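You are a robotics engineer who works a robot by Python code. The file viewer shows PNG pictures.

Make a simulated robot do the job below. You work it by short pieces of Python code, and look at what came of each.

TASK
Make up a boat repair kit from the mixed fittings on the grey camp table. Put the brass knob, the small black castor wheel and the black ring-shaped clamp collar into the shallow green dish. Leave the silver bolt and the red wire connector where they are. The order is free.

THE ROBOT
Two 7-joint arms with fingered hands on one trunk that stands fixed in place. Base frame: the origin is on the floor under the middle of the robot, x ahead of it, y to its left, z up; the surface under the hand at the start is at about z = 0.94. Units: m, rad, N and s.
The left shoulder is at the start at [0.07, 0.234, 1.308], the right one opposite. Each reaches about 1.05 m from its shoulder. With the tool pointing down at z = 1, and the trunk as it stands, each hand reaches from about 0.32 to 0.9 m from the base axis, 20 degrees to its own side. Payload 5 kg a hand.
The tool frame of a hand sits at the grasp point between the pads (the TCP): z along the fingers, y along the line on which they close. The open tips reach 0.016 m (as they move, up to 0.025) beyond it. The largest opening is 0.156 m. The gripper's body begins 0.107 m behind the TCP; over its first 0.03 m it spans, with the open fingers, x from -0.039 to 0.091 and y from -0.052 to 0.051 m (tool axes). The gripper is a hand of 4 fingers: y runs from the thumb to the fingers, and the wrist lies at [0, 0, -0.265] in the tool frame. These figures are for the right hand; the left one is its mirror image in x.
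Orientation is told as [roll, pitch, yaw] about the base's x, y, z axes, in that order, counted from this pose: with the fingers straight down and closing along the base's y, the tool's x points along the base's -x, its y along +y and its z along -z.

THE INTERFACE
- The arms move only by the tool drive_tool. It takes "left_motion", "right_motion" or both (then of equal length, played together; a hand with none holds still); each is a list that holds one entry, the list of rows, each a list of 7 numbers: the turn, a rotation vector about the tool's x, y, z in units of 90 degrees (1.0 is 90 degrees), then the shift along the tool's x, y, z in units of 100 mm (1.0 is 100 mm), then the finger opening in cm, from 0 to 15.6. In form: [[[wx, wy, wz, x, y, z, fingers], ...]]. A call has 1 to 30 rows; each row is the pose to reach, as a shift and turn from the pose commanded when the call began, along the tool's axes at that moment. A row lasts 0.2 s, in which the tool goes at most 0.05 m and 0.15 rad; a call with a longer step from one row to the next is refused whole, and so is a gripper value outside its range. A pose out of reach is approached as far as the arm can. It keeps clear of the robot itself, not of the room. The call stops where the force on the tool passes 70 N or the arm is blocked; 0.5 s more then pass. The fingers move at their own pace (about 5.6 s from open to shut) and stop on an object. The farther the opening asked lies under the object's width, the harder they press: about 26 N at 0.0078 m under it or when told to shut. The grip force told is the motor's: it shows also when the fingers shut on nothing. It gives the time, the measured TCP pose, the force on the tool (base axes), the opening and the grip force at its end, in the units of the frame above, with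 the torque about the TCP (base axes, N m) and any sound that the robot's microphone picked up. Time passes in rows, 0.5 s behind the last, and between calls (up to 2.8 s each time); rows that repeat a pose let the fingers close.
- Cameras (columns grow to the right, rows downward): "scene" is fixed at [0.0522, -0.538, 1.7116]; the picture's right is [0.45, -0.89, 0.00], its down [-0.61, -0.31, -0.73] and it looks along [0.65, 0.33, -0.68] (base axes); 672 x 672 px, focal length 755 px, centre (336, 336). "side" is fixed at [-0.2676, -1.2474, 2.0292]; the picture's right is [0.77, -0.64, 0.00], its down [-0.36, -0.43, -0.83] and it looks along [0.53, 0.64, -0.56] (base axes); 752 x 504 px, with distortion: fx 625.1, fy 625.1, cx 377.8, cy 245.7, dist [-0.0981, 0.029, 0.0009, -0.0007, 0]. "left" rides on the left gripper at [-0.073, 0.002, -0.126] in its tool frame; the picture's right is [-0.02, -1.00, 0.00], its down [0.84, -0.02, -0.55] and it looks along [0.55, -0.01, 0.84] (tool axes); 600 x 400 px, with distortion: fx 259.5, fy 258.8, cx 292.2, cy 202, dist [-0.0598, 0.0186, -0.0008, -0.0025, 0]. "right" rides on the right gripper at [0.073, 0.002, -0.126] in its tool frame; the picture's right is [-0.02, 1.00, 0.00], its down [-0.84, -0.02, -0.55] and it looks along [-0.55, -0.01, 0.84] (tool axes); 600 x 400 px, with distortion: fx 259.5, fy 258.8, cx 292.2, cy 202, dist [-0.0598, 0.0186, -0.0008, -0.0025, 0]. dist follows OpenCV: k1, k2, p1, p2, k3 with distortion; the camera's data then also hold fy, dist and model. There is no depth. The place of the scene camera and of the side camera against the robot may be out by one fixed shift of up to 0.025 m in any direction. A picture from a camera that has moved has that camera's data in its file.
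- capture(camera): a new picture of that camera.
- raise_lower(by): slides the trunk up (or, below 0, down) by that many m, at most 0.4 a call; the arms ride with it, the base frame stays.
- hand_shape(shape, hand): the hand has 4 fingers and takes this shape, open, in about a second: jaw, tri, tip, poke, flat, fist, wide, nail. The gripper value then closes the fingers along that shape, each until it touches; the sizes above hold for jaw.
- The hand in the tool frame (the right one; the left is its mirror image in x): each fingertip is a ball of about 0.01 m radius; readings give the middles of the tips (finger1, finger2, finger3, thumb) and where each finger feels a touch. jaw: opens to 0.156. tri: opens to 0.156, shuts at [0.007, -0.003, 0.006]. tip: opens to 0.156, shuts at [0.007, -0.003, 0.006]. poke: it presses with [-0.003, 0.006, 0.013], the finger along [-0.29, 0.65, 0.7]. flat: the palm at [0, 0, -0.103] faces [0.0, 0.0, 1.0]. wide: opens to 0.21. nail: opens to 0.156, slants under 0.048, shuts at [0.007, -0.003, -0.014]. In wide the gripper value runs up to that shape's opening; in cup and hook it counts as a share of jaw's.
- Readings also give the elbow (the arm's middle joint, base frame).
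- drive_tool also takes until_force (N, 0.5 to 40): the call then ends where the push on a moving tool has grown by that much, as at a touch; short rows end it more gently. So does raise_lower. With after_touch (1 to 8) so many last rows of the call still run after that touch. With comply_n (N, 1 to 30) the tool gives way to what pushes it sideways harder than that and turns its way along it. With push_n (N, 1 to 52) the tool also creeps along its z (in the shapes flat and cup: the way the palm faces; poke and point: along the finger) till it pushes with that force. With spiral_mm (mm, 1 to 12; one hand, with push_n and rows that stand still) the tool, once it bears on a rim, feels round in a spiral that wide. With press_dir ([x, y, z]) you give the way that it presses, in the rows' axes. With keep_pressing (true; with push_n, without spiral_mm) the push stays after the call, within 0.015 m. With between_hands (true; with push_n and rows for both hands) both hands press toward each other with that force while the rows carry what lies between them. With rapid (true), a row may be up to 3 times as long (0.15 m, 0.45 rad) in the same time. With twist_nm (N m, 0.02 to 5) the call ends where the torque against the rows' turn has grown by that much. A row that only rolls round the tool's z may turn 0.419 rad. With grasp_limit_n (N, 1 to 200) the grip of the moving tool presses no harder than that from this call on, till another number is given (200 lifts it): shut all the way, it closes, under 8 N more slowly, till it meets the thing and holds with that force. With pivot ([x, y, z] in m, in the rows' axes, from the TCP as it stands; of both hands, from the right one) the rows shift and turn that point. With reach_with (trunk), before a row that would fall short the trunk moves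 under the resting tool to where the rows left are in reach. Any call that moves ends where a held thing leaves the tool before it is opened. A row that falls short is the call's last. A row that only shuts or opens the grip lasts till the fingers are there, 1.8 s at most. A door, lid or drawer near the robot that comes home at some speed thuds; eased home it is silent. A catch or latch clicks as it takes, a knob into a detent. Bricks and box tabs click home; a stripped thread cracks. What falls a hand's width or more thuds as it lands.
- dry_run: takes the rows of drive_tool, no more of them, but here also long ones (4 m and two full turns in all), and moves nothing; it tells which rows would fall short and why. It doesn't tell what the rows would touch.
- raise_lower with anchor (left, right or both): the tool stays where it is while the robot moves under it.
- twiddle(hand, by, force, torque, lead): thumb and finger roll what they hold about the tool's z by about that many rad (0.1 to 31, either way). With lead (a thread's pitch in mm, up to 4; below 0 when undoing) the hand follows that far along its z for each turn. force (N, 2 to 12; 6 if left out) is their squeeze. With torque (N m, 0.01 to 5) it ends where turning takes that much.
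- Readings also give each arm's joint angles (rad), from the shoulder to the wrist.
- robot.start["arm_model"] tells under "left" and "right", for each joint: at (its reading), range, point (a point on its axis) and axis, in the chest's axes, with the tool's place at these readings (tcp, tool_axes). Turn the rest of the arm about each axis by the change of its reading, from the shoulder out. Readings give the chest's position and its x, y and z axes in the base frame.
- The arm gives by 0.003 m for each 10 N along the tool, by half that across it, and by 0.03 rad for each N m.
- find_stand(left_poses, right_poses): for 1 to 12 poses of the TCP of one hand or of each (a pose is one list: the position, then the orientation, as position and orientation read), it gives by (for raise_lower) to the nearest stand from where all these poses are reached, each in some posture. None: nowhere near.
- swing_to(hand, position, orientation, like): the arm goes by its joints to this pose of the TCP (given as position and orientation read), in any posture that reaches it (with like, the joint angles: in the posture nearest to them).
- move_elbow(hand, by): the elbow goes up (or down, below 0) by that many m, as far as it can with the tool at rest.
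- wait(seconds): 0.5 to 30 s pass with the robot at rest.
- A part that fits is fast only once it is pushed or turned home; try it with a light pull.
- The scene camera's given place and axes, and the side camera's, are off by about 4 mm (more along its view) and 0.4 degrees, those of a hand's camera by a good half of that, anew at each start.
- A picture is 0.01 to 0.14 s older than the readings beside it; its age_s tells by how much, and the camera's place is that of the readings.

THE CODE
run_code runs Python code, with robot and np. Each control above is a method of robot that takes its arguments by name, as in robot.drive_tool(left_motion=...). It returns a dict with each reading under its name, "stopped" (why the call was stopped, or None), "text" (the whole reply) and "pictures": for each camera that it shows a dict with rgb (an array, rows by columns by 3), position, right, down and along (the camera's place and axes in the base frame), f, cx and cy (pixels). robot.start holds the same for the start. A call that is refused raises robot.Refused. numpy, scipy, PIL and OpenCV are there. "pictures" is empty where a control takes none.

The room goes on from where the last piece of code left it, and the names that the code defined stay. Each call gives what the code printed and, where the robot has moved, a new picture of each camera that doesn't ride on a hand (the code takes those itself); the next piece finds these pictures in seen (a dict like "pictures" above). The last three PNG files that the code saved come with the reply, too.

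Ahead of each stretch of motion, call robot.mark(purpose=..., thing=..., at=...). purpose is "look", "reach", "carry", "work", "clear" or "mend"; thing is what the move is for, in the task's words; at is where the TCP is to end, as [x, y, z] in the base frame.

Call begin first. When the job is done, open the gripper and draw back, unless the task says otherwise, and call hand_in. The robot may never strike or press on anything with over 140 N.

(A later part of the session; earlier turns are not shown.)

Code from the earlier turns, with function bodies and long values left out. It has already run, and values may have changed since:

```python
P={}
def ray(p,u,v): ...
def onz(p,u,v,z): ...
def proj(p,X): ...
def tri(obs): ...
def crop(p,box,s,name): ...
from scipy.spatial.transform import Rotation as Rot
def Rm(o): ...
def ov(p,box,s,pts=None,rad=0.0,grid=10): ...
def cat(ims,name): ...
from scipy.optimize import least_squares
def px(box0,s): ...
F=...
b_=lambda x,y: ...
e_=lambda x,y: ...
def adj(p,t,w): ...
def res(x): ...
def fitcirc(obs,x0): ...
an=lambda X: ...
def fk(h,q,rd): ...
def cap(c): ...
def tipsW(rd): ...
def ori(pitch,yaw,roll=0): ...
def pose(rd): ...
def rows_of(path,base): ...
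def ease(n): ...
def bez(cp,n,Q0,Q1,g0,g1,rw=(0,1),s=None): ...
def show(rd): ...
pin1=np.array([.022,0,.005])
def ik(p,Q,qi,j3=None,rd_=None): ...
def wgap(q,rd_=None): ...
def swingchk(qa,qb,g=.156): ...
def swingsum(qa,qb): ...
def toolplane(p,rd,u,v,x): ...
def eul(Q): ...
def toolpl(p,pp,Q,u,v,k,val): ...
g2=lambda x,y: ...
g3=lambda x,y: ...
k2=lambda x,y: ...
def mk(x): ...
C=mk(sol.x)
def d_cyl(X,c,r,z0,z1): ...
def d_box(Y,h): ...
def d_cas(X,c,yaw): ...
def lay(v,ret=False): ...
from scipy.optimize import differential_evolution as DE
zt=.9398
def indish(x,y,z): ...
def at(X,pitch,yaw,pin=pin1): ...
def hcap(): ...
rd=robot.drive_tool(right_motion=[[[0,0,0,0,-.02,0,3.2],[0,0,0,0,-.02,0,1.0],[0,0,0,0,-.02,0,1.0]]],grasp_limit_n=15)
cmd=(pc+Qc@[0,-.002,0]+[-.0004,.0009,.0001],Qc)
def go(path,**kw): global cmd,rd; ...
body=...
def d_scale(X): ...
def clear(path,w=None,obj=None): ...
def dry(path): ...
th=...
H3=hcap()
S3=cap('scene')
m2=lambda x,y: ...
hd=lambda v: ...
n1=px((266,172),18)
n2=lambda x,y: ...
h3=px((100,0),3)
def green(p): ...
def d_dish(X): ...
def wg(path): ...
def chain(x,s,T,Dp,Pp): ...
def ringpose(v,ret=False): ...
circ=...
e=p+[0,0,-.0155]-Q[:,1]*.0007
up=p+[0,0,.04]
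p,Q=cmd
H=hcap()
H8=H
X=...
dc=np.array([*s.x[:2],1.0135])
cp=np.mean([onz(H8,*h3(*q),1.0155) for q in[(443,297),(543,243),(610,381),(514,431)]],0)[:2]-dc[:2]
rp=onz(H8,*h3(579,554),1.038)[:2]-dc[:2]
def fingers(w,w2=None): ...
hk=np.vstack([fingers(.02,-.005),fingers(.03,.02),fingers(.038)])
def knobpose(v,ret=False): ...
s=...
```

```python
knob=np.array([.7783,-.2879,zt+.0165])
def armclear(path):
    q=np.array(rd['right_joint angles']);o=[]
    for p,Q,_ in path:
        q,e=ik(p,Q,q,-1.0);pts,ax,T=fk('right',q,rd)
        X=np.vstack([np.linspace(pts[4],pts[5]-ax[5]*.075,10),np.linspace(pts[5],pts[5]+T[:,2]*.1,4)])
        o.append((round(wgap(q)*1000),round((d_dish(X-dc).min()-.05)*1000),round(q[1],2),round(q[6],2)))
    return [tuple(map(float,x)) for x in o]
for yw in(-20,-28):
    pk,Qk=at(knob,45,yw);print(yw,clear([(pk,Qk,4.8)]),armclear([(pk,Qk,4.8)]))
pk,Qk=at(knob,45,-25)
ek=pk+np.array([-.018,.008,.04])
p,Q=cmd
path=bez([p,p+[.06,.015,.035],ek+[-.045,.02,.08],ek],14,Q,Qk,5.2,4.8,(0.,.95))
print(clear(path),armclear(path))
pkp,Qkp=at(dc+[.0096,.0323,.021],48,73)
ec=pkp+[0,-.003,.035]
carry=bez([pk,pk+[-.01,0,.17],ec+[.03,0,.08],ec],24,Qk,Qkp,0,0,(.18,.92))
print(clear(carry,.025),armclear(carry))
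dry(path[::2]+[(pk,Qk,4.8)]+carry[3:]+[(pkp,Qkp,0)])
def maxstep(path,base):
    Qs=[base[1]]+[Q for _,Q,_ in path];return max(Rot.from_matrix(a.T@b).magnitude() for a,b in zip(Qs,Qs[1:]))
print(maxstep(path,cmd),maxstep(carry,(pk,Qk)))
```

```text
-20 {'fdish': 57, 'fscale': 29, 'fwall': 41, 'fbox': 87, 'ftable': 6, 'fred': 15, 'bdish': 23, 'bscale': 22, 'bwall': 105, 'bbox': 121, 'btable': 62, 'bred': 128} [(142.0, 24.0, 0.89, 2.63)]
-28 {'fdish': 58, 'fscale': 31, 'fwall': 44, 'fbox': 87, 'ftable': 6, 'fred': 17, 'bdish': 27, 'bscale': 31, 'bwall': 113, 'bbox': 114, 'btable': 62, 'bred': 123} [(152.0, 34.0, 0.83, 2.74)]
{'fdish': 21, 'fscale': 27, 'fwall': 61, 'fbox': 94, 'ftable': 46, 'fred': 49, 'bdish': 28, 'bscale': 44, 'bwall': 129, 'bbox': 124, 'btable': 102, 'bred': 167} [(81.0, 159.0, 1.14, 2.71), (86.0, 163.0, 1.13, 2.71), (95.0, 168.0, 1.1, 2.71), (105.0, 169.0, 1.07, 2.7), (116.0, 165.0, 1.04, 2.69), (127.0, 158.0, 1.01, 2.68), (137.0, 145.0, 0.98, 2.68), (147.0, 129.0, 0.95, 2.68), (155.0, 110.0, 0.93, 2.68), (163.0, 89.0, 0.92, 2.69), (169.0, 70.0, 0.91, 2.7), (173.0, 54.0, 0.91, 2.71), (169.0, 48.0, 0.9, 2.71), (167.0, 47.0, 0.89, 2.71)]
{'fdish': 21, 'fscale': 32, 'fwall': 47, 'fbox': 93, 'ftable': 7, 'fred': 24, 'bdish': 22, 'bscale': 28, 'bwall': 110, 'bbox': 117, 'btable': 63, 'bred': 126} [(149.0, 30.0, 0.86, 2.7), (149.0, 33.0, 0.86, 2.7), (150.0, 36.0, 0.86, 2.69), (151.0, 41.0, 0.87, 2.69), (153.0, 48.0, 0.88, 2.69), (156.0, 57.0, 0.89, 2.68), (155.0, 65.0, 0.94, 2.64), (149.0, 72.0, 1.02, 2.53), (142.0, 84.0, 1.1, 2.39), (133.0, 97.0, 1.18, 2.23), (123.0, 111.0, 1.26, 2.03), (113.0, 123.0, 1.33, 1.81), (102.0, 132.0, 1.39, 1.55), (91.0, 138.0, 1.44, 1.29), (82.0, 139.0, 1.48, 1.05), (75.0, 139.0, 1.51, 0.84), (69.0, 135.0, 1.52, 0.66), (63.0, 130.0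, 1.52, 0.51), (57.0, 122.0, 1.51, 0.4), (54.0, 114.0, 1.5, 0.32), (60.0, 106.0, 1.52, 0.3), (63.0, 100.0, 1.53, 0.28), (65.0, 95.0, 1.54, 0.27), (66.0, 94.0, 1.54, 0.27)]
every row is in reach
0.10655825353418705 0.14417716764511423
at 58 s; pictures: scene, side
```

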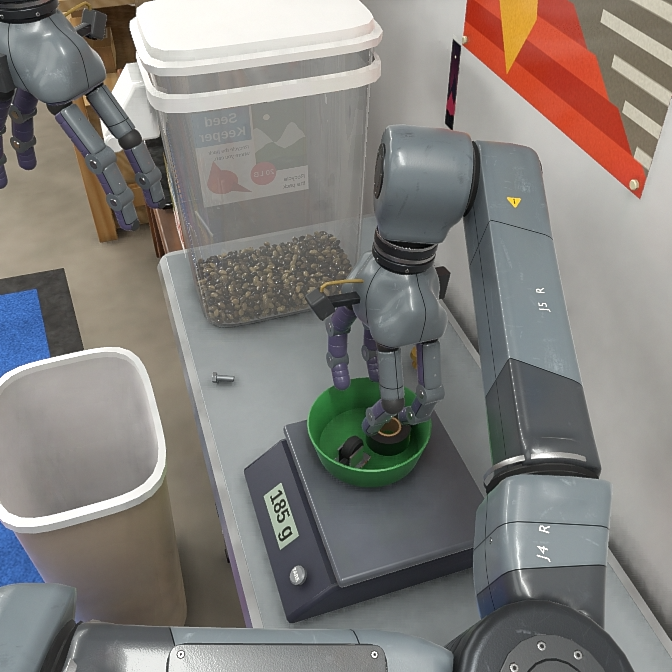

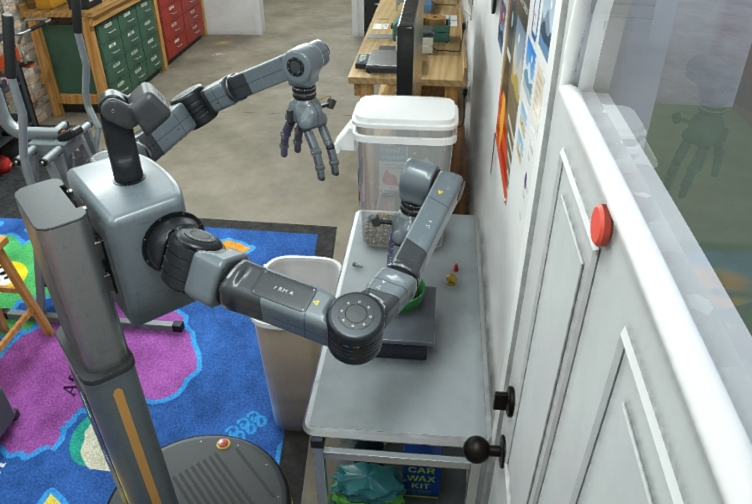

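```python
pk,Qk=at(knob,45,-30)
ek=pk+np.array([-.015,.009,.038])
p,Q=cmd
path=bez([p,p+[.06,.02,.04],ek+[-.04,.023,.085],ek],15,Q,Qk,5.2,4.8,(0.,.95))
print(clear(path));dry(path+[(pk,Qk,4.8)])
robot.mark(purpose='reach',thing='brass knob',at=[float(v) for v in pk.round(3)])
go(path);show(rd)
H=hcap();H9=H;kc=np.vstack([np.c_[knob[0]+r*np.cos(th),knob[1]+r*np.sin(th),0*th+zt+h][::2] for r,h in[(.0153,.02),(.012,.001)]])
cat([ov(H,(170,30,430,250),5,kc,.0003,20)],'a.png')
print(armclear([(pk,Qk,0)]))
```

```text
{'fdish': 25, 'fscale': 28, 'fwall': 62, 'fbox': 90, 'ftable': 44, 'fred': 44, 'bdish': 32, 'bscale': 54, 'bwall': 132, 'bbox': 117, 'btable': 100, 'bred': 161}
every row is in reach
err [ 0.0005 -0.0004 -0.0002]
time: 61.7
right_position: [0.7742, -0.2853, 1.0132]
right_orientation: [-0.004, -0.786, -0.522]
right_ft_force: [0.0, -0.8, -0.6]
right_ft_torque: [-0.01, -0.03, 0.01]
right_width: 0.0484
right_finger_force: 0.1
right_shape: tip
right_fingertips: [[0.0224, 0.0342, 0.0058], [-0.022, 0.0327, 0.0062], [-0.0218, -0.034, 0.0052], [0.0219, -0.0339, 0.0062]]
right_joint angles: [1.166, 0.871, -1.199, 1.667, -2.58, 1.414, 2.864]
right_elbow: [0.3028, -0.4829, 1.2202]
right joints allow a turn about the tool's z of: [0.175, -6.283]
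trunk travel left (down, up): [-0.693, 0.247]
chest position: [0.0057, -0.0096, 1.3129]
stopped None
wrist [ 0.612 -0.191  1.2  ] axis [-0.45  0.57 -0.69] wall gap 0.172
[(154.0, 37.0, 0.81, 2.77)]
at 62 s; pictures: scene, side, a.png
```

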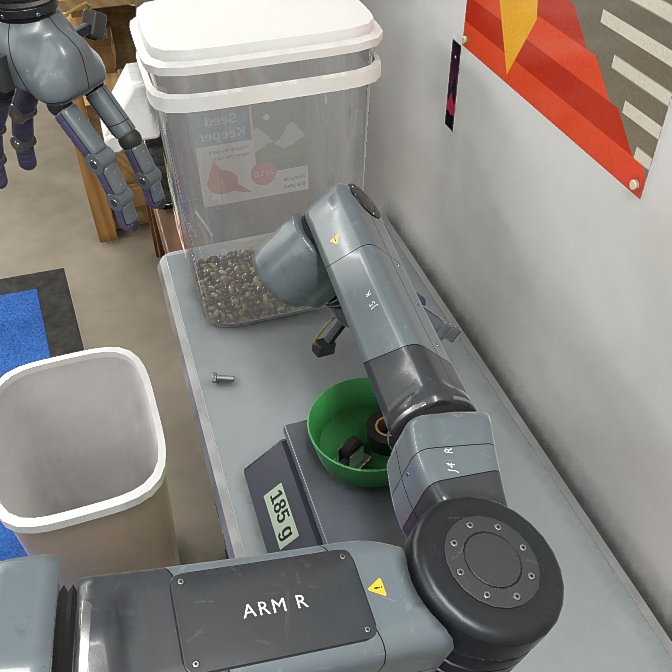

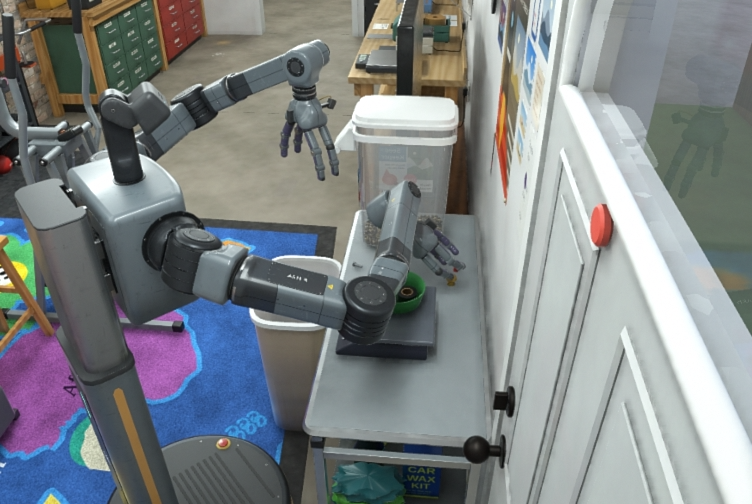

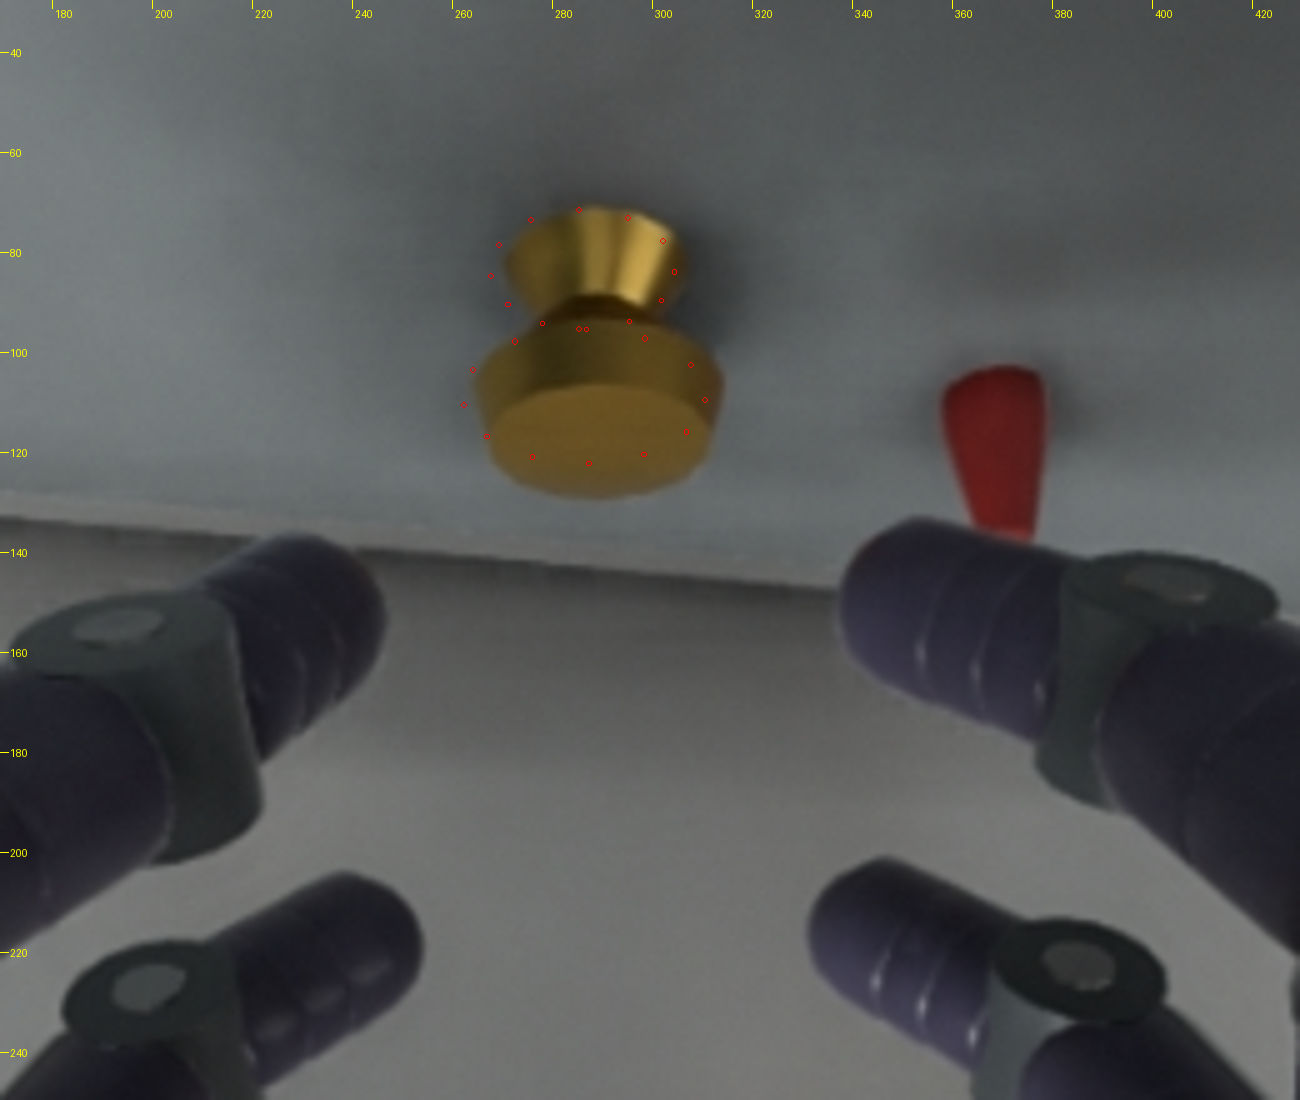

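```python
m1=px((170,30),5)
Xt,e_=tri([(H9,*m1(599,440)),(S3,*n2(1108,266)),(H3,*n1(372,482)),(C['right'],*F['knob']['right'])]);print(Xt,e_)
print(onz(H9,*m1(599,440),.9661),onz(H9,*m1(595,265),zt+.0005),onz(S3,*n2(1088,490),zt+.001),onz(H3,*n1(378,290),zt+.001),onz(S3,*n2(1108,266),.9661),onz(H3,*n1(372,482),.9661))
knob=np.array([.7788,-.2870,zt+.015])
pk,Qk=at(knob,45,-30,np.array([.022,0,.0055]))
path=bez([cmd[0],pk+[-.004,.002,.018],pk],6,cmd[1],Qk,4.8,4.8);print(clear(path))
go(path);show(rd);print(tipsW(rd).round(4))
H=hcap();cat([ov(H,(170,60,430,250),5,tipsW(rd),.001,20)],'a.png')
cat([ov(cap('side'),(415,235,480,300),14,tipsW(rd),.001,10)],'b.png')
```

```text
[ 0.7802 -0.2883  0.9645] [0.0012, 0.0011, 0.0023, 0.0007]
[ 0.77790607 -0.28555555  0.9661    ] [ 0.77823684 -0.28595799  0.9403    ] [ 0.77959282 -0.28765213  0.9408    ] [ 0.77780349 -0.28950121  0.9408    ] [ 0.779025   -0.28769426  0.9661    ] [ 0.77707834 -0.28965917  0.9661    ]
{'fdish': 46, 'fscale': 27, 'fwall': 45, 'fbox': 85, 'ftable': 5, 'fred': 16, 'bdish': 27, 'bscale': 34, 'bwall': 116, 'bbox': 111, 'btable': 61, 'bred': 121}
err [ 0.0006 -0.0001 -0.0006]
time: 63.2
right_position: [0.7895, -0.2929, 0.9736]
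right_orientation: [-0.003, -0.783, -0.522]
right_ft_force: [-0.3, -0.6, -0.7]
right_ft_torque: [-0.02, 0.01, 0.0]
right_width: 0.0484
right_finger_force: 0.1
right_shape: tip
right_fingertips: [[0.0224, 0.0342, 0.0058], [-0.022, 0.0327, 0.0062], [-0.0218, -0.034, 0.0052], [0.0219, -0.0339, 0.0062]]
right_joint angles: [1.124, 0.84, -1.213, 1.583, -2.62, 1.339, 2.868]
right_elbow: [0.3072, -0.4741, 1.2085]
right joints allow a turn about the tool's z of: [0.175, -6.283]
trunk travel left (down, up): [-0.693, 0.247]
chest position: [0.0055, -0.0097, 1.3129]
stopped None
wrist [ 0.628 -0.199  1.161] axis [-0.45  0.57 -0.69] wall gap 0.155
[[ 0.7964 -0.2574  0.9536]
 [ 0.8232 -0.2746  0.9847]
 [ 0.7891 -0.3319  0.9854]
 [ 0.7629 -0.3167  0.9538]]
at 63 s; pictures: scene, side, a.png, b.png
```

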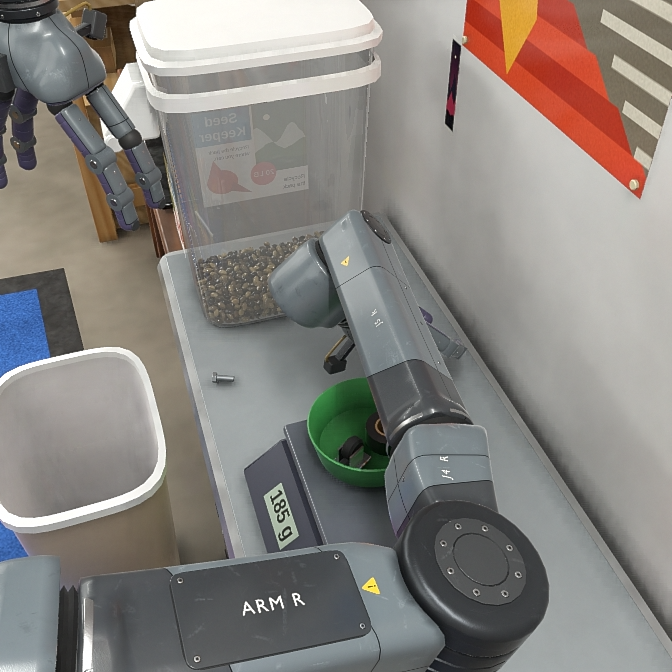

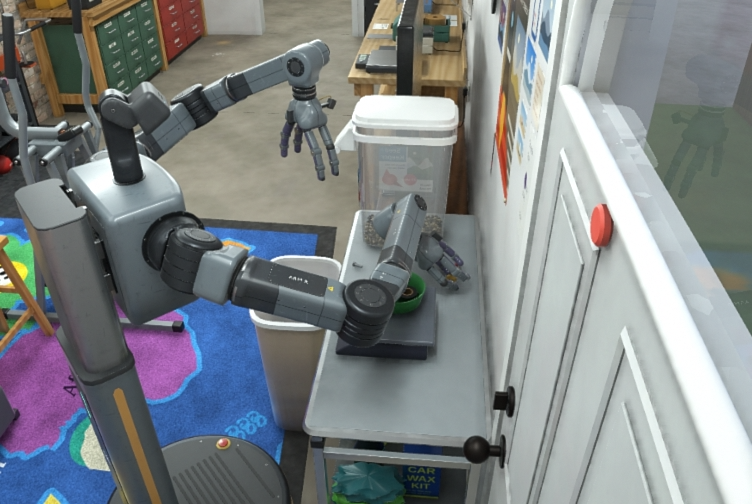

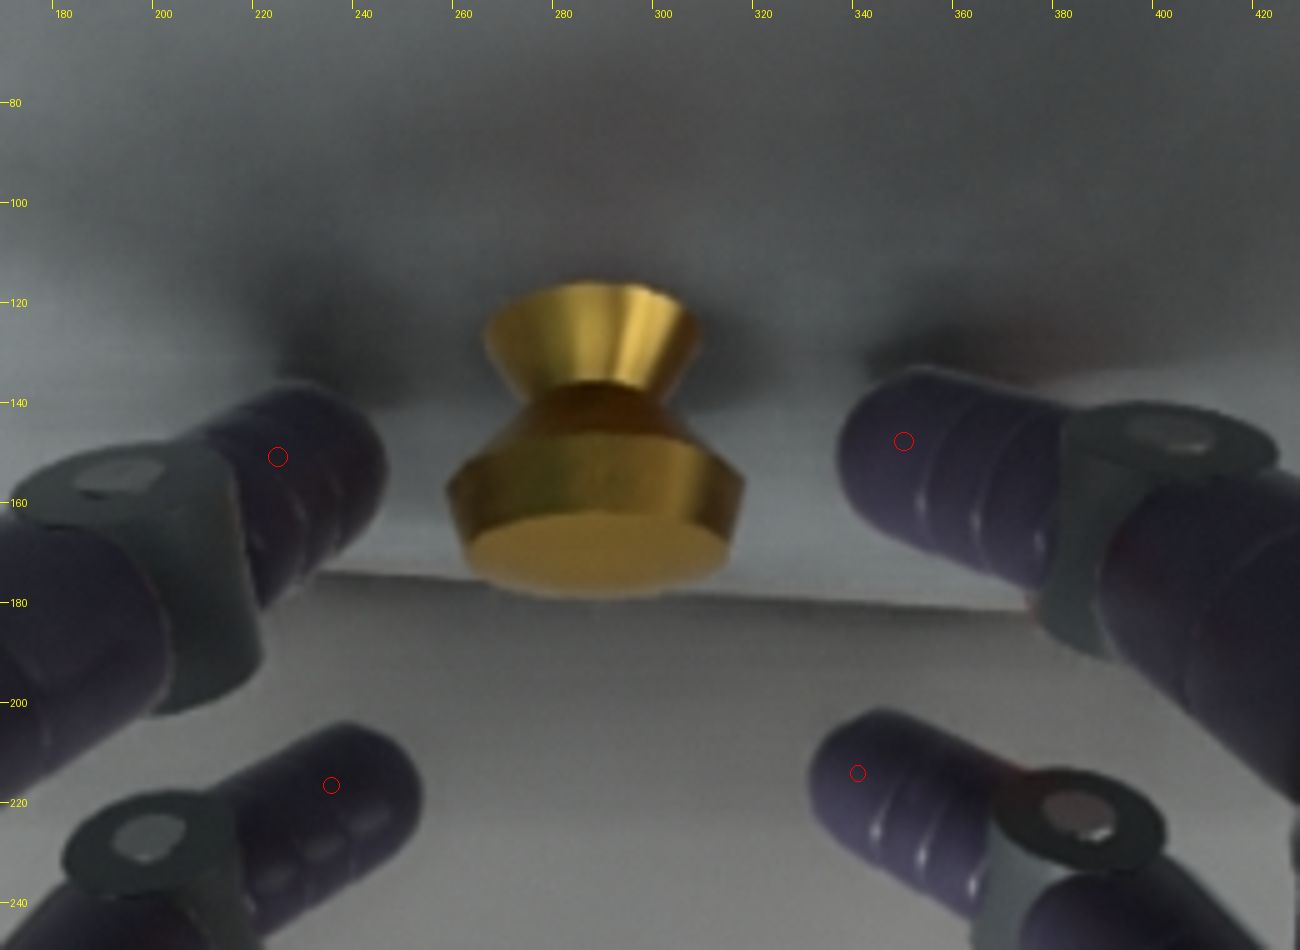

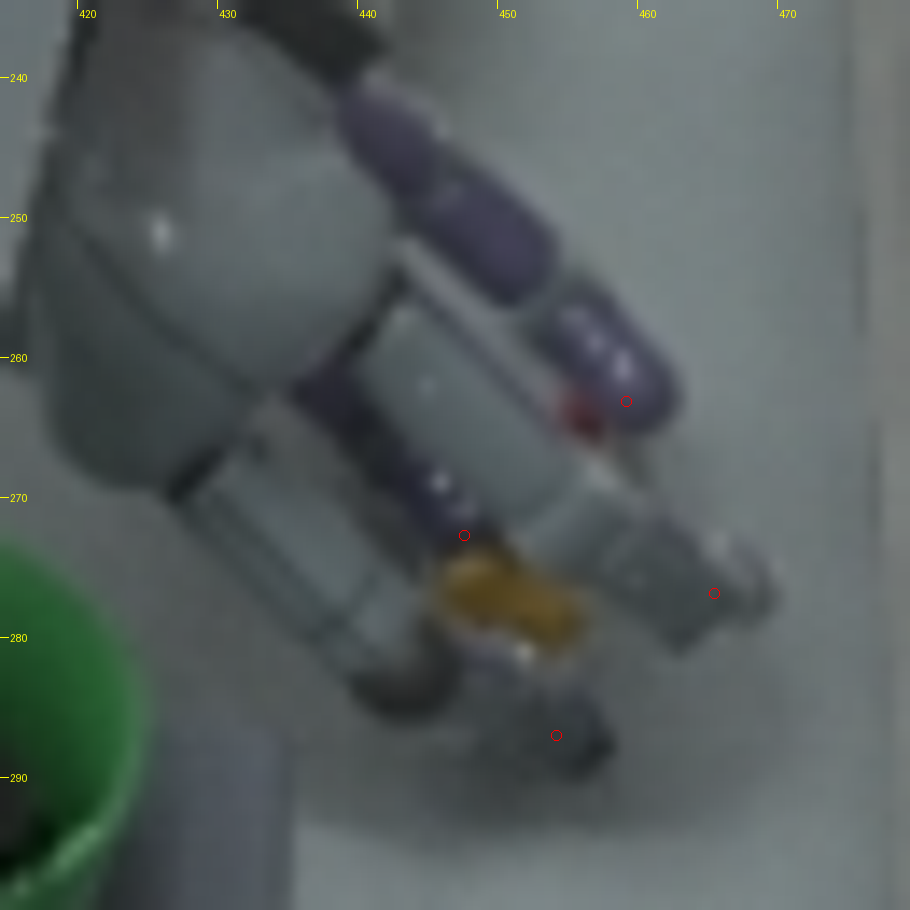

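```python
p,Q=cmd;p=p-Q[:,1]*.001+[-.0006,.0003,.0005]
go([(p,Q,g) for g in(4.3,3.8,3.3,2.8,0.,0.)]);show(rd)
Ha=hcap();pg,Qg=pose(rd)
t=rd.get('right_touch')
if t and t[0] is not None and t[3] is not None:
    robot.mark(purpose='carry',thing='brass knob',at=[float(v) for v in pkp.round(3)])
    p,Q=cmd
    go([(p+[0,0,h],Q,0.) for h in(.002,.006,.011,.016,.02)]);show(rd)
H=hcap();cat([ov(Ha,(210,90,380,240),4,None,.001,20),ov(H,(210,90,380,240),4,None,.001,20)],'a.png')
```

```text
err [ 0.0007 -0.0004 -0.0002]
time: 65.1
right_position: [0.7887, -0.2938, 0.9744]
right_orientation: [-0.003, -0.783, -0.522]
right_ft_force: [0.3, 0.2, 0.3]
right_mean force: [-0.1, -0.04, 0.11]
right_ft_torque: [0.02, -0.03, -0.02]
right_width: 0.0216
right_finger_force: 11.6
right_shape: tip
right_fingertips: [[0.0219, 0.016, 0.0027], [-0.0216, 0.008, 0.0008], [-0.0218, -0.0081, 0.0009], [0.0225, -0.0162, 0.0037]]
right_touch: [[0.0222, 0.0087, 0.0025], -, -, [0.0229, -0.0124, 0.0026]]
right_joint angles: [1.124, 0.843, -1.211, 1.588, -2.618, 1.339, 2.868]
right_elbow: [0.3049, -0.4755, 1.206]
right joints allow a turn about the tool's z of: [0.175, -6.283]
trunk travel left (down, up): [-0.693, 0.247]
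chest position: [0.0057, -0.0096, 1.3129]
stopped None
wrist [ 0.627 -0.2    1.162] axis [-0.45  0.57 -0.69] wall gap 0.155
err [-0.0006 -0.0002 -0.0007]
time: 66.4
right_position: [0.7876, -0.2937, 0.9938]
right_orientation: [-0.003, -0.783, -0.522]
right_ft_force: [1.0, 0.7, 0.0]
right_ft_torque: [0.01, 0.04, 0.01]
right_width: 0.0177
right_finger_force: 12.1
right_shape: tip
right_fingertips: [[0.0217, 0.015, 0.0036], [-0.0221, 0.0074, 0.0025], [-0.0214, -0.0083, 0.0022], [0.0217, -0.017, 0.0053]]
right_touch: [[0.0227, 0.009, 0.0034], -, -, [0.0224, -0.013, 0.0024]]
right_joint angles: [1.141, 0.852, -1.196, 1.607, -2.601, 1.367, 2.85]
right_elbow: [0.3044, -0.4771, 1.2154]
right joints allow a turn about the tool's z of: [0.175, -6.283]
trunk travel left (down, up): [-0.693, 0.247]
chest position: [0.0057, -0.0095, 1.3129]
stopped None
wrist [ 0.626 -0.2    1.182] axis [-0.44  0.58 -0.68] wall gap 0.156
at 66 s; pictures: scene, side, a.png
```

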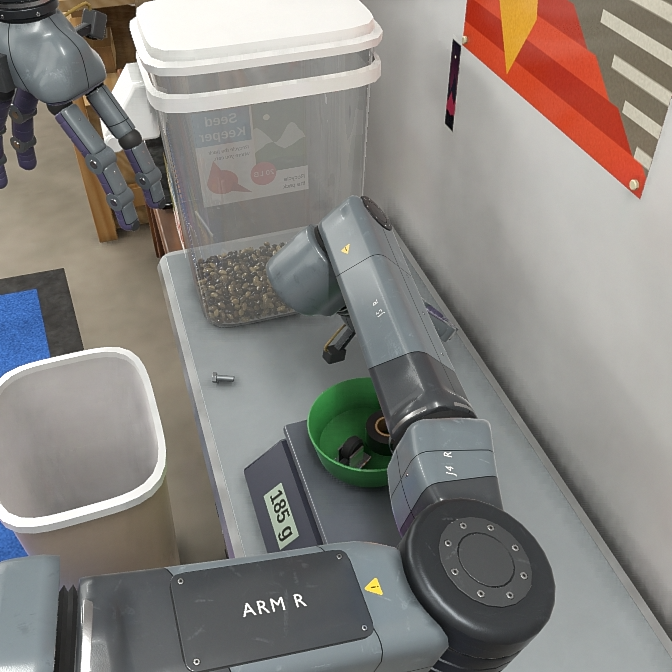

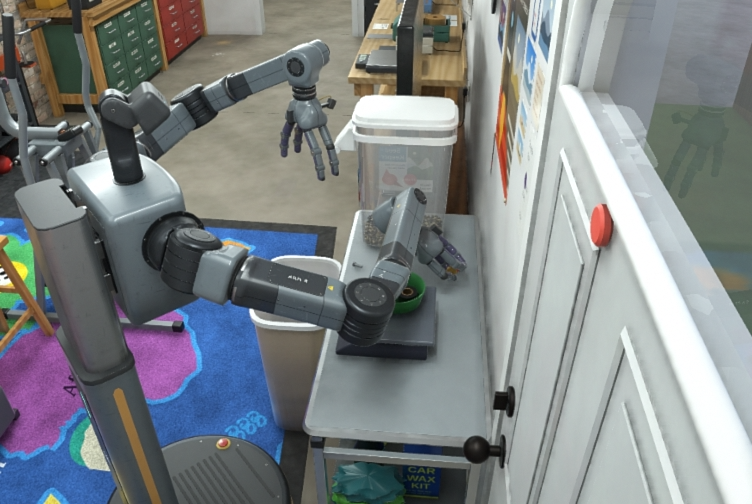

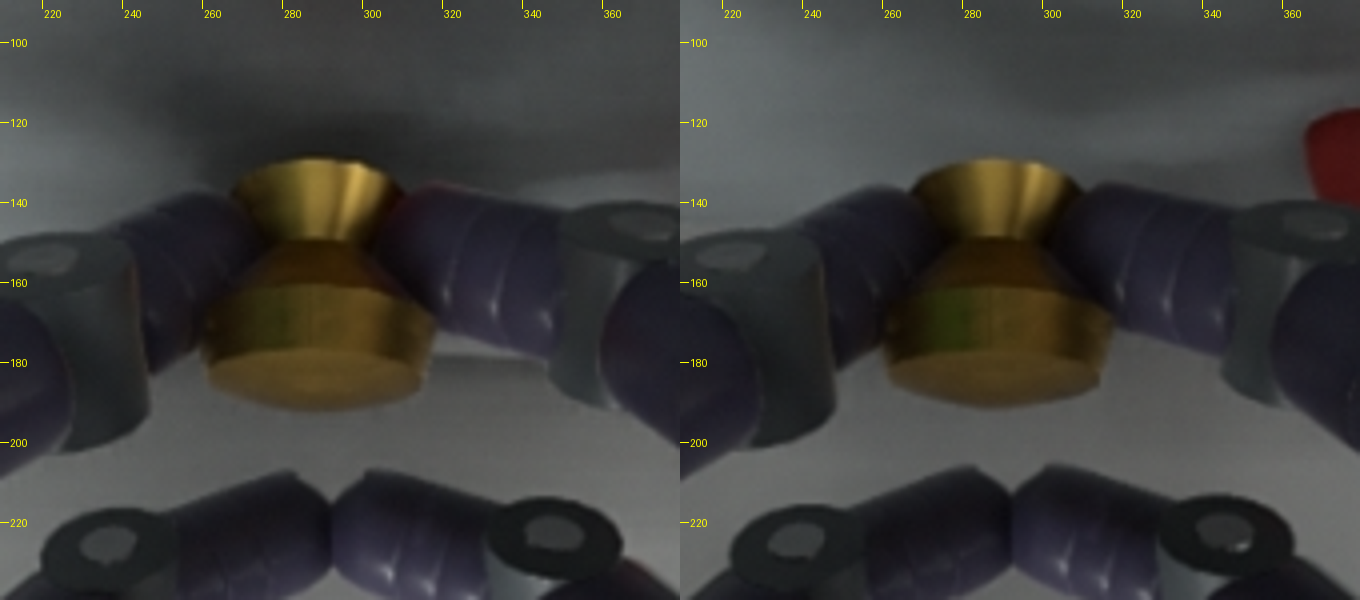

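```python
pkp,Qkp=at(dc+[.0096,.0323,.0215],48,73)
p,Q=cmd;ec=pkp+[0,-.001,.025]
n=26;t=np.arange(1,n+1)/n;vv=np.minimum(1,np.minimum((t-.5/n)/.25,(1-t+.5/n)/.25));s_e=np.cumsum(vv)/vv.sum()
carry=bez([p,p+[-.01,0,.14],ec+[.03,0,.085],ec],n,Q,Qkp,0.,0.,(.12,.93),s=s_e)
cl=clear(carry,.02);ac=armclear(carry);print(cl,np.min(ac,0),maxstep(carry,cmd))
r=robot.dry_run(right_motion=[rows_of(carry+[(pkp,Qkp,0.)],cmd)])['text'].split('\n')[0];print(r)
if cl['fdish']>10 and cl['bdish']>15 and np.min(ac,0)[0]>30 and r.startswith('every'):
    robot.mark(purpose='carry',thing='brass knob',at=[float(v) for v in pkp.round(3)])
    go(carry);show(rd)
    H=hcap();circ=np.vstack([dc+np.c_[.0575*np.cos(th),.0575*np.sin(th),0*th],dc+np.c_[.069*np.cos(th),.069*np.sin(th),0*th+.0425],dc+[.0096,.0323,0]+np.c_[.012*np.cos(th),.012*np.sin(th),0*th][::2]])
    cat([ov(H,(100,0,500,300),3,circ,.0005,20)],'a.png')
    cat([ov(cap('scene'),(280,330,480,510),5,circ[-12:],.0005,20)],'b.png')
```

```text
{'fdish': 16, 'fscale': 33, 'fwall': 49, 'fbox': 91, 'ftable': 26, 'fred': 32, 'bdish': 29, 'bscale': 43, 'bwall': 116, 'bbox': 112, 'btable': 82, 'bred': 137} [59.   47.    0.82  0.26] 0.11365022027609083
every row is in reach
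err [-0.0001 -0.0009  0.    ]
time: 71.9
right_position: [0.5729, -0.2663, 1.0797]
right_orientation: [-0.003, -0.841, 1.275]
right_ft_force: [0.3, -0.2, -1.3]
right_ft_torque: [-0.02, -0.01, -0.02]
right_width: 0.0177
right_finger_force: 11.5
right_shape: tip
right_fingertips: [[0.0217, 0.015, 0.0036], [-0.0221, 0.0074, 0.0025], [-0.0214, -0.0083, 0.0022], [0.021, -0.0158, 0.0054]]
right_touch: [[0.0201, 0.0101, 0.0042], -, -, [0.0206, -0.0122, 0.0029]]
right_joint angles: [0.906, 1.545, -1.121, 1.841, -0.827, 0.991, 0.262]
right_elbow: [0.1078, -0.5828, 1.2933]
right joints allow a turn about the tool's z of: [2.618, -3.142]
trunk travel left (down, up): [-0.693, 0.247]
chest position: [0.0065, -0.0088, 1.3128]
stopped None
wrist [ 0.515 -0.455  1.256] axis [-0.06  0.7   0.71] wall gap 0.067
at 72 s; pictures: scene, side, a.png, b.png
```

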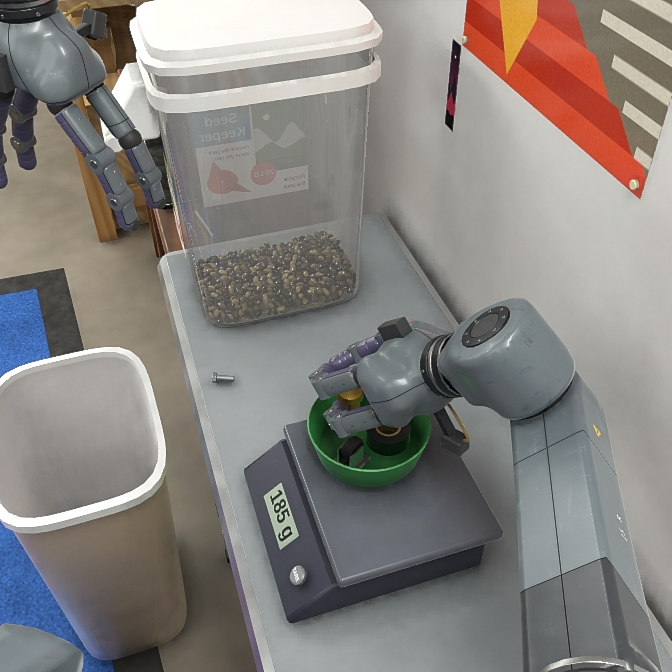

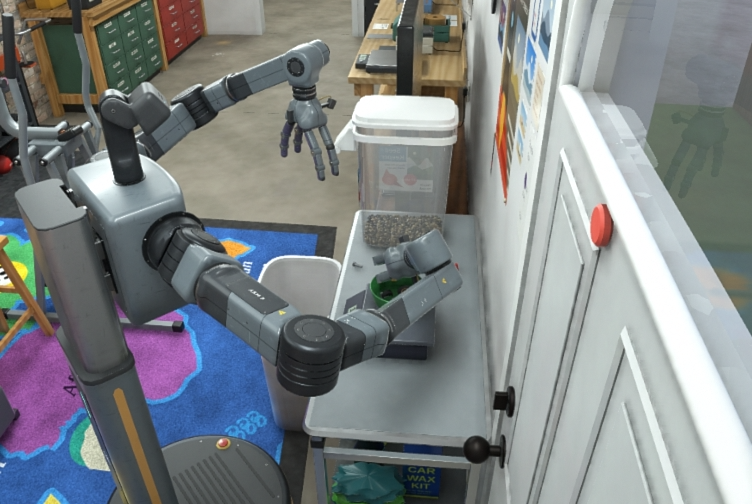

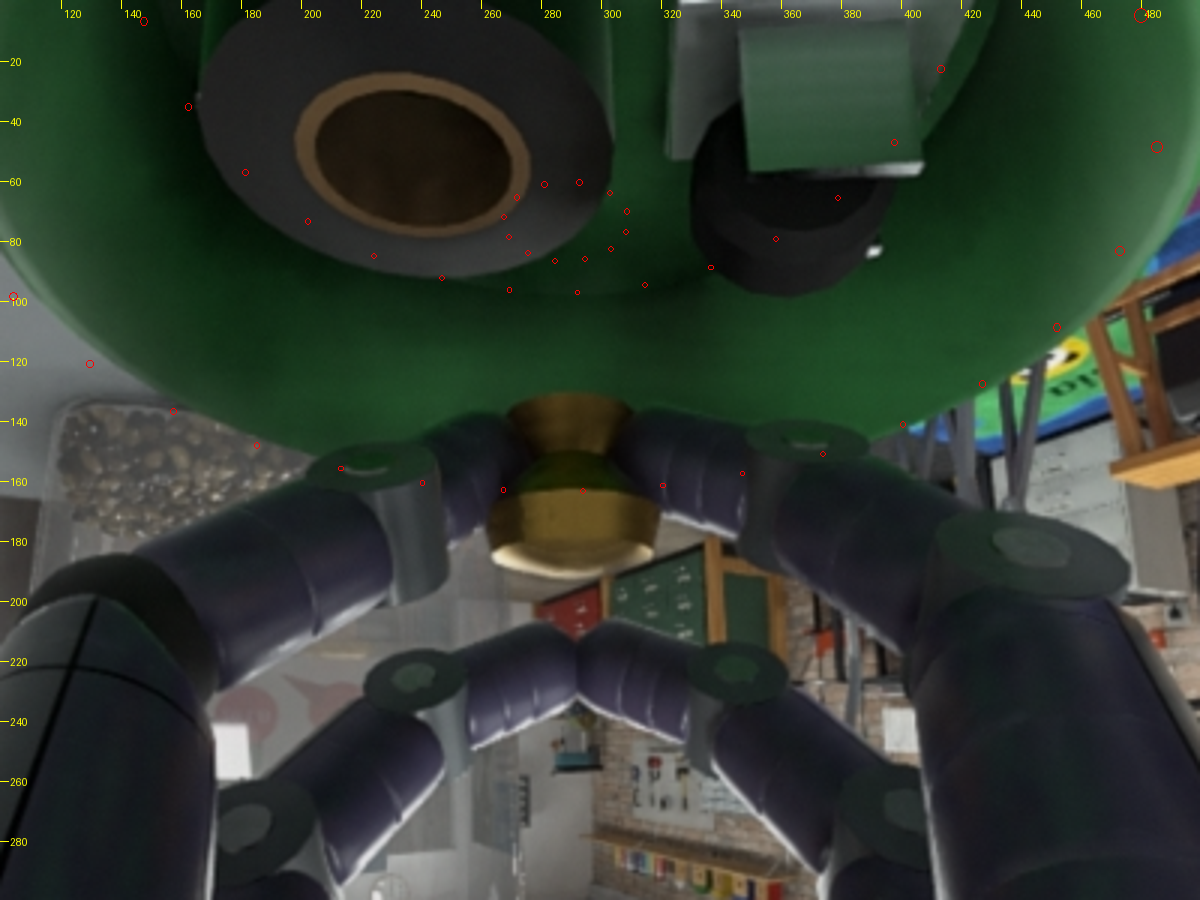

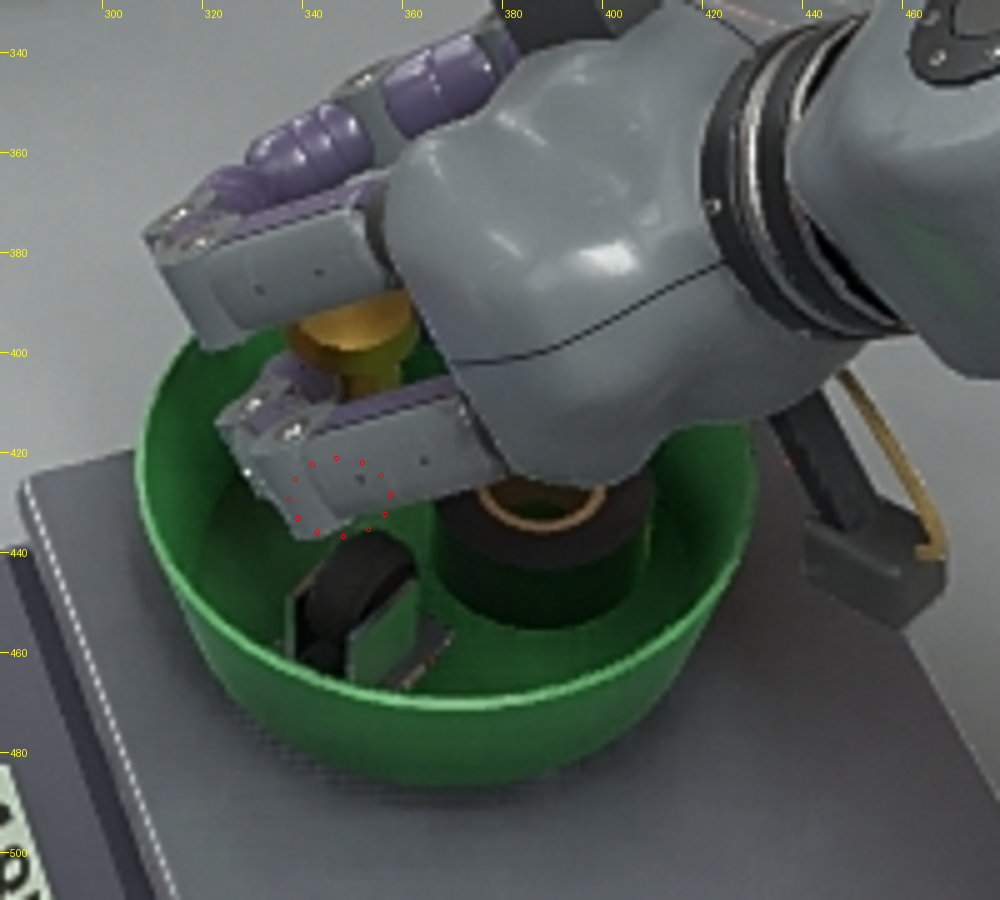

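```python
p,Q=cmd;e=pkp+Q[:,1]*.0012+[0,0,-.0012]
go([(p+(e-p)*s,Q,0.) for s in(.15,.33,.51,.68,.82,.92,1.)],until_force=2.0);print(rd['stopped'],rd['right_position'],rd['right_ft_force'],rd.get('right_touch'))
p,Q=cmd
if abs(p[2]-e[2])<.005:
    robot.mark(purpose='clear',thing='brass knob',at=[.53,-.32,1.20])
    go([(p,Q,g) for g in(2.0,2.4,2.8,3.2,3.6)]);show(rd)
H=hcap();cat([ov(H,(100,0,500,300),3,None,.0005,20)],'a.png')
cat([ov(cap('scene'),(250,330,480,560),4,None,.0005,20)],'b.png')
```

```text
err [-0.0002  0.0006 -0.0007]
None [0.5717, -0.2634, 1.0528] [0.1, -0.5, -1.0] [[0.0209, 0.0099, 0.0041], None, None, [0.0211, -0.0123, 0.0026]]
err [-0.0001  0.0004 -0.0001]
time: 75.8
right_position: [0.5717, -0.2634, 1.0532]
right_orientation: [-0.003, -0.84, 1.278]
right_ft_force: [0.5, 0.0, 0.3]
right_mean force: [-0.23, -0.05, -0.26]
right_ft_torque: [0.01, 0.0, 0.01]
right_width: 0.0358
right_finger_force: 0.1
right_shape: tip
right_fingertips: [[0.0215, 0.0281, 0.0062], [-0.0221, 0.0272, 0.0065], [-0.0216, -0.0268, 0.0062], [0.0222, -0.027, 0.0062]]
right_joint angles: [0.871, 1.534, -1.143, 1.834, -0.824, 0.949, 0.22]
right_elbow: [0.1108, -0.583, 1.2916]
right joints allow a turn about the tool's z of: [2.793, -3.142]
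trunk travel left (down, up): [-0.693, 0.247]
chest position: [0.0065, -0.0088, 1.3128]
stopped None
wrist [ 0.514 -0.452  1.23 ] axis [-0.02  0.69  0.72] wall gap 0.072
at 76 s; pictures: scene, side, a.png, b.png
```

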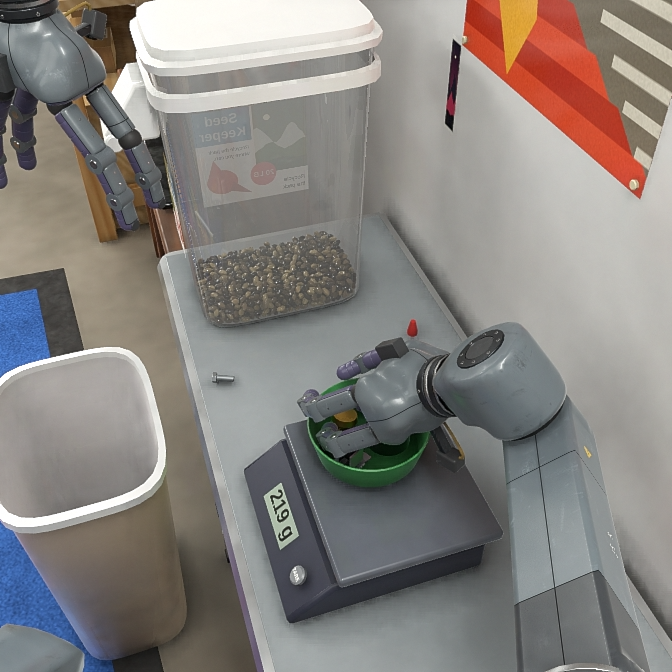

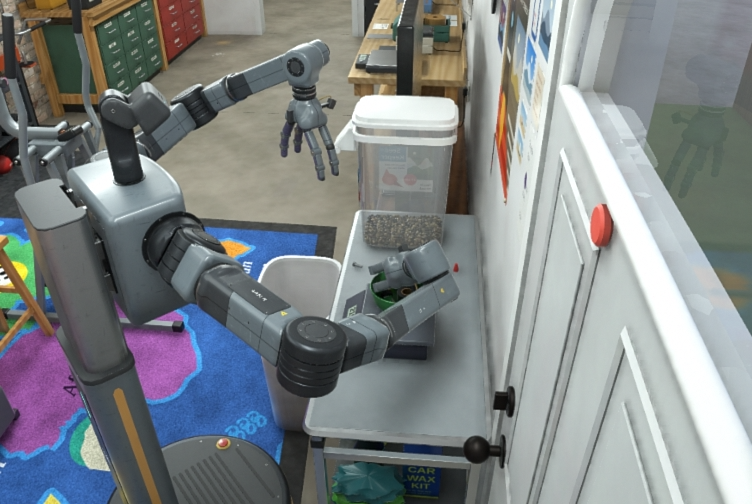

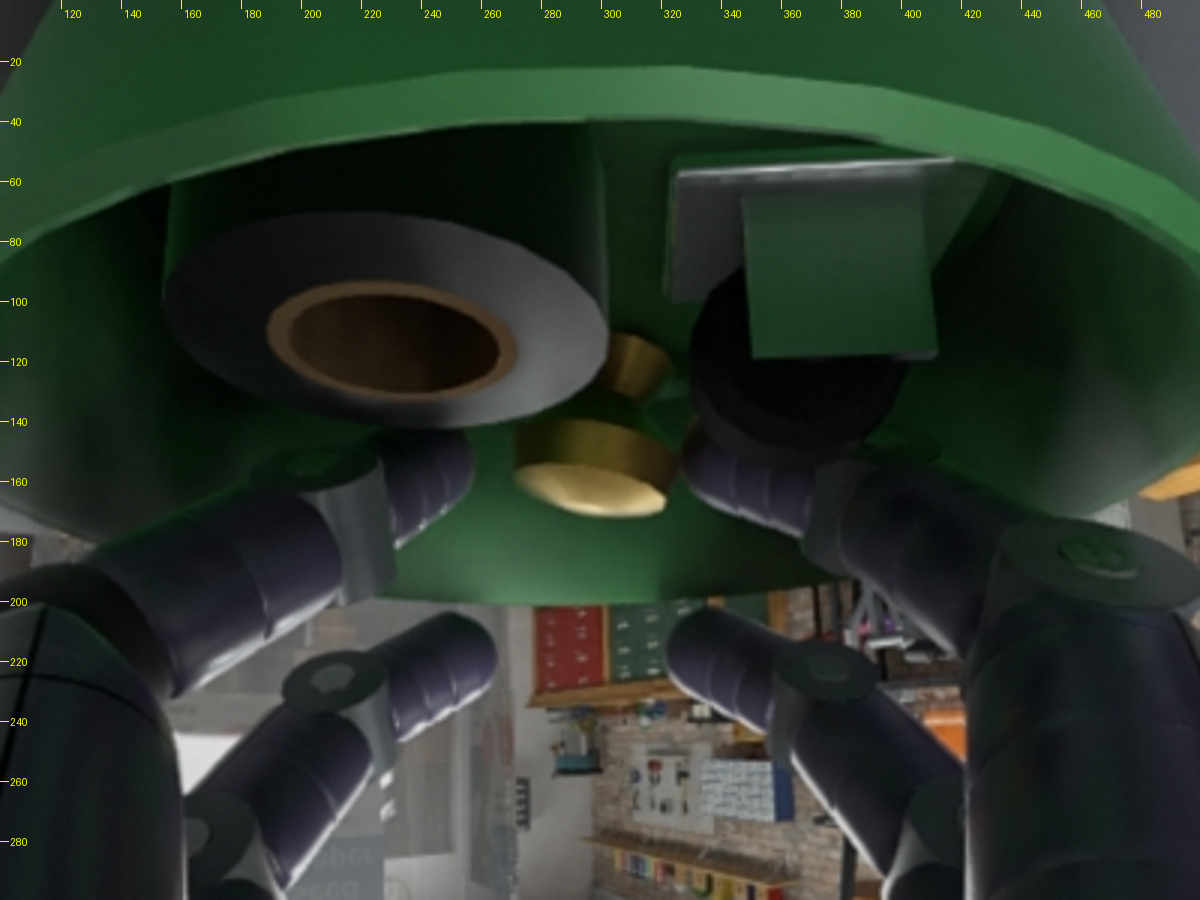

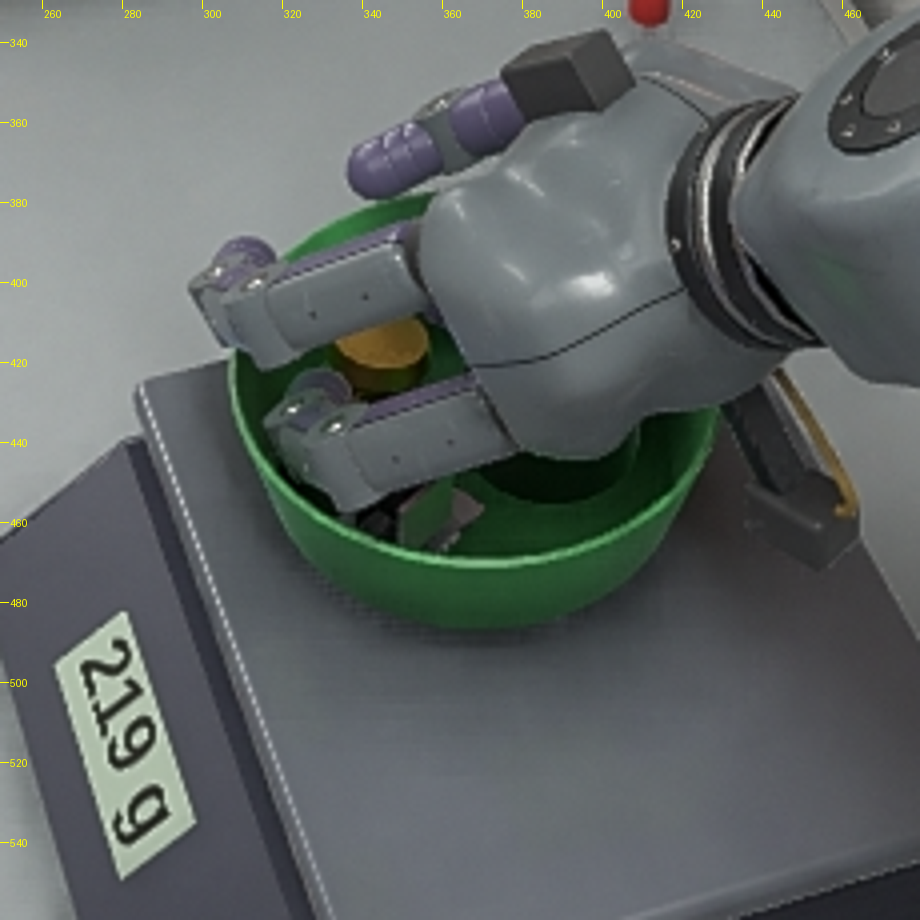

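```python
Hb=hcap()
p,Q=cmd;fin=np.array([.47,-.41,1.22]);Qf=ori(20,45)
path=bez([p,p+[0,-.003,.12],fin+[.03,.05,-.01],fin],14,Q,Qf,3.7,3.7,(.2,1))
path=[(a,b,3.6 if a[2]<1.11 else 15.6) for a,b,_ in path]
cl=clear(path);ac=armclear(path);print(cl,np.min(ac,0))
r=robot.dry_run(right_motion=[rows_of(path,cmd)])['text'].split('\n')[0];print(r)
if np.min(ac,0)[0]>30 and cl['fwall']>20 and cl['bwall']>20 and r.startswith('every'):
    robot.mark(purpose='clear',thing='brass knob',at=[float(v) for v in fin])
    go(path);show(rd)
Sf=cap('scene')
cat([ov(Sf,(190,290,550,560),4,None,0,20)],'a.png')
cat([ov(hcap(),(0,0,600,400),2,None,0,50)],'b.png')
cat([ov(P['scene'],(190,290,550,560),2,None,0,20),ov(Sf,(190,290,550,560),2,None,0,20)],'c.png')
```

```text
{'fdish': 2, 'fscale': 11, 'fwall': 128, 'fbox': 237, 'ftable': 87, 'fred': 226, 'bdish': 40, 'bscale': 59, 'bwall': 146, 'bbox': 305, 'btable': 136, 'bred': 298} [67.   62.    1.53  0.22]
every row is in reach
err [ 0.0002 -0.0005  0.0022]
time: 79.3
right_position: [0.4702, -0.4105, 1.2222]
right_orientation: [-0.003, -0.352, 0.788]
right_ft_force: [0.3, 0.5, 0.9]
right_ft_torque: [-0.03, -0.03, -0.05]
right_width: 0.1549
right_finger_force: 0.1
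right_shape: tip
right_fingertips: [[0.0222, 0.0874, 0.0059], [-0.0218, 0.0884, 0.0056], [-0.022, -0.0876, 0.0061], [0.0228, -0.0875, 0.006]]
right_joint angles: [1.134, 1.876, -0.86, 1.997, -1.145, 1.484, 0.988]
right_elbow: [0.0057, -0.575, 1.3629]
right joints allow a turn about the tool's z of: [2.443, -4.014]
trunk travel left (down, up): [-0.693, 0.247]
chest position: [0.0061, -0.0087, 1.3125]
stopped None
wrist [ 0.405 -0.475  1.471] axis [-0.23  0.96  0.18] wall gap 0.112
at 79 s; pictures: scene, side, a.png, b.png, c.png
```

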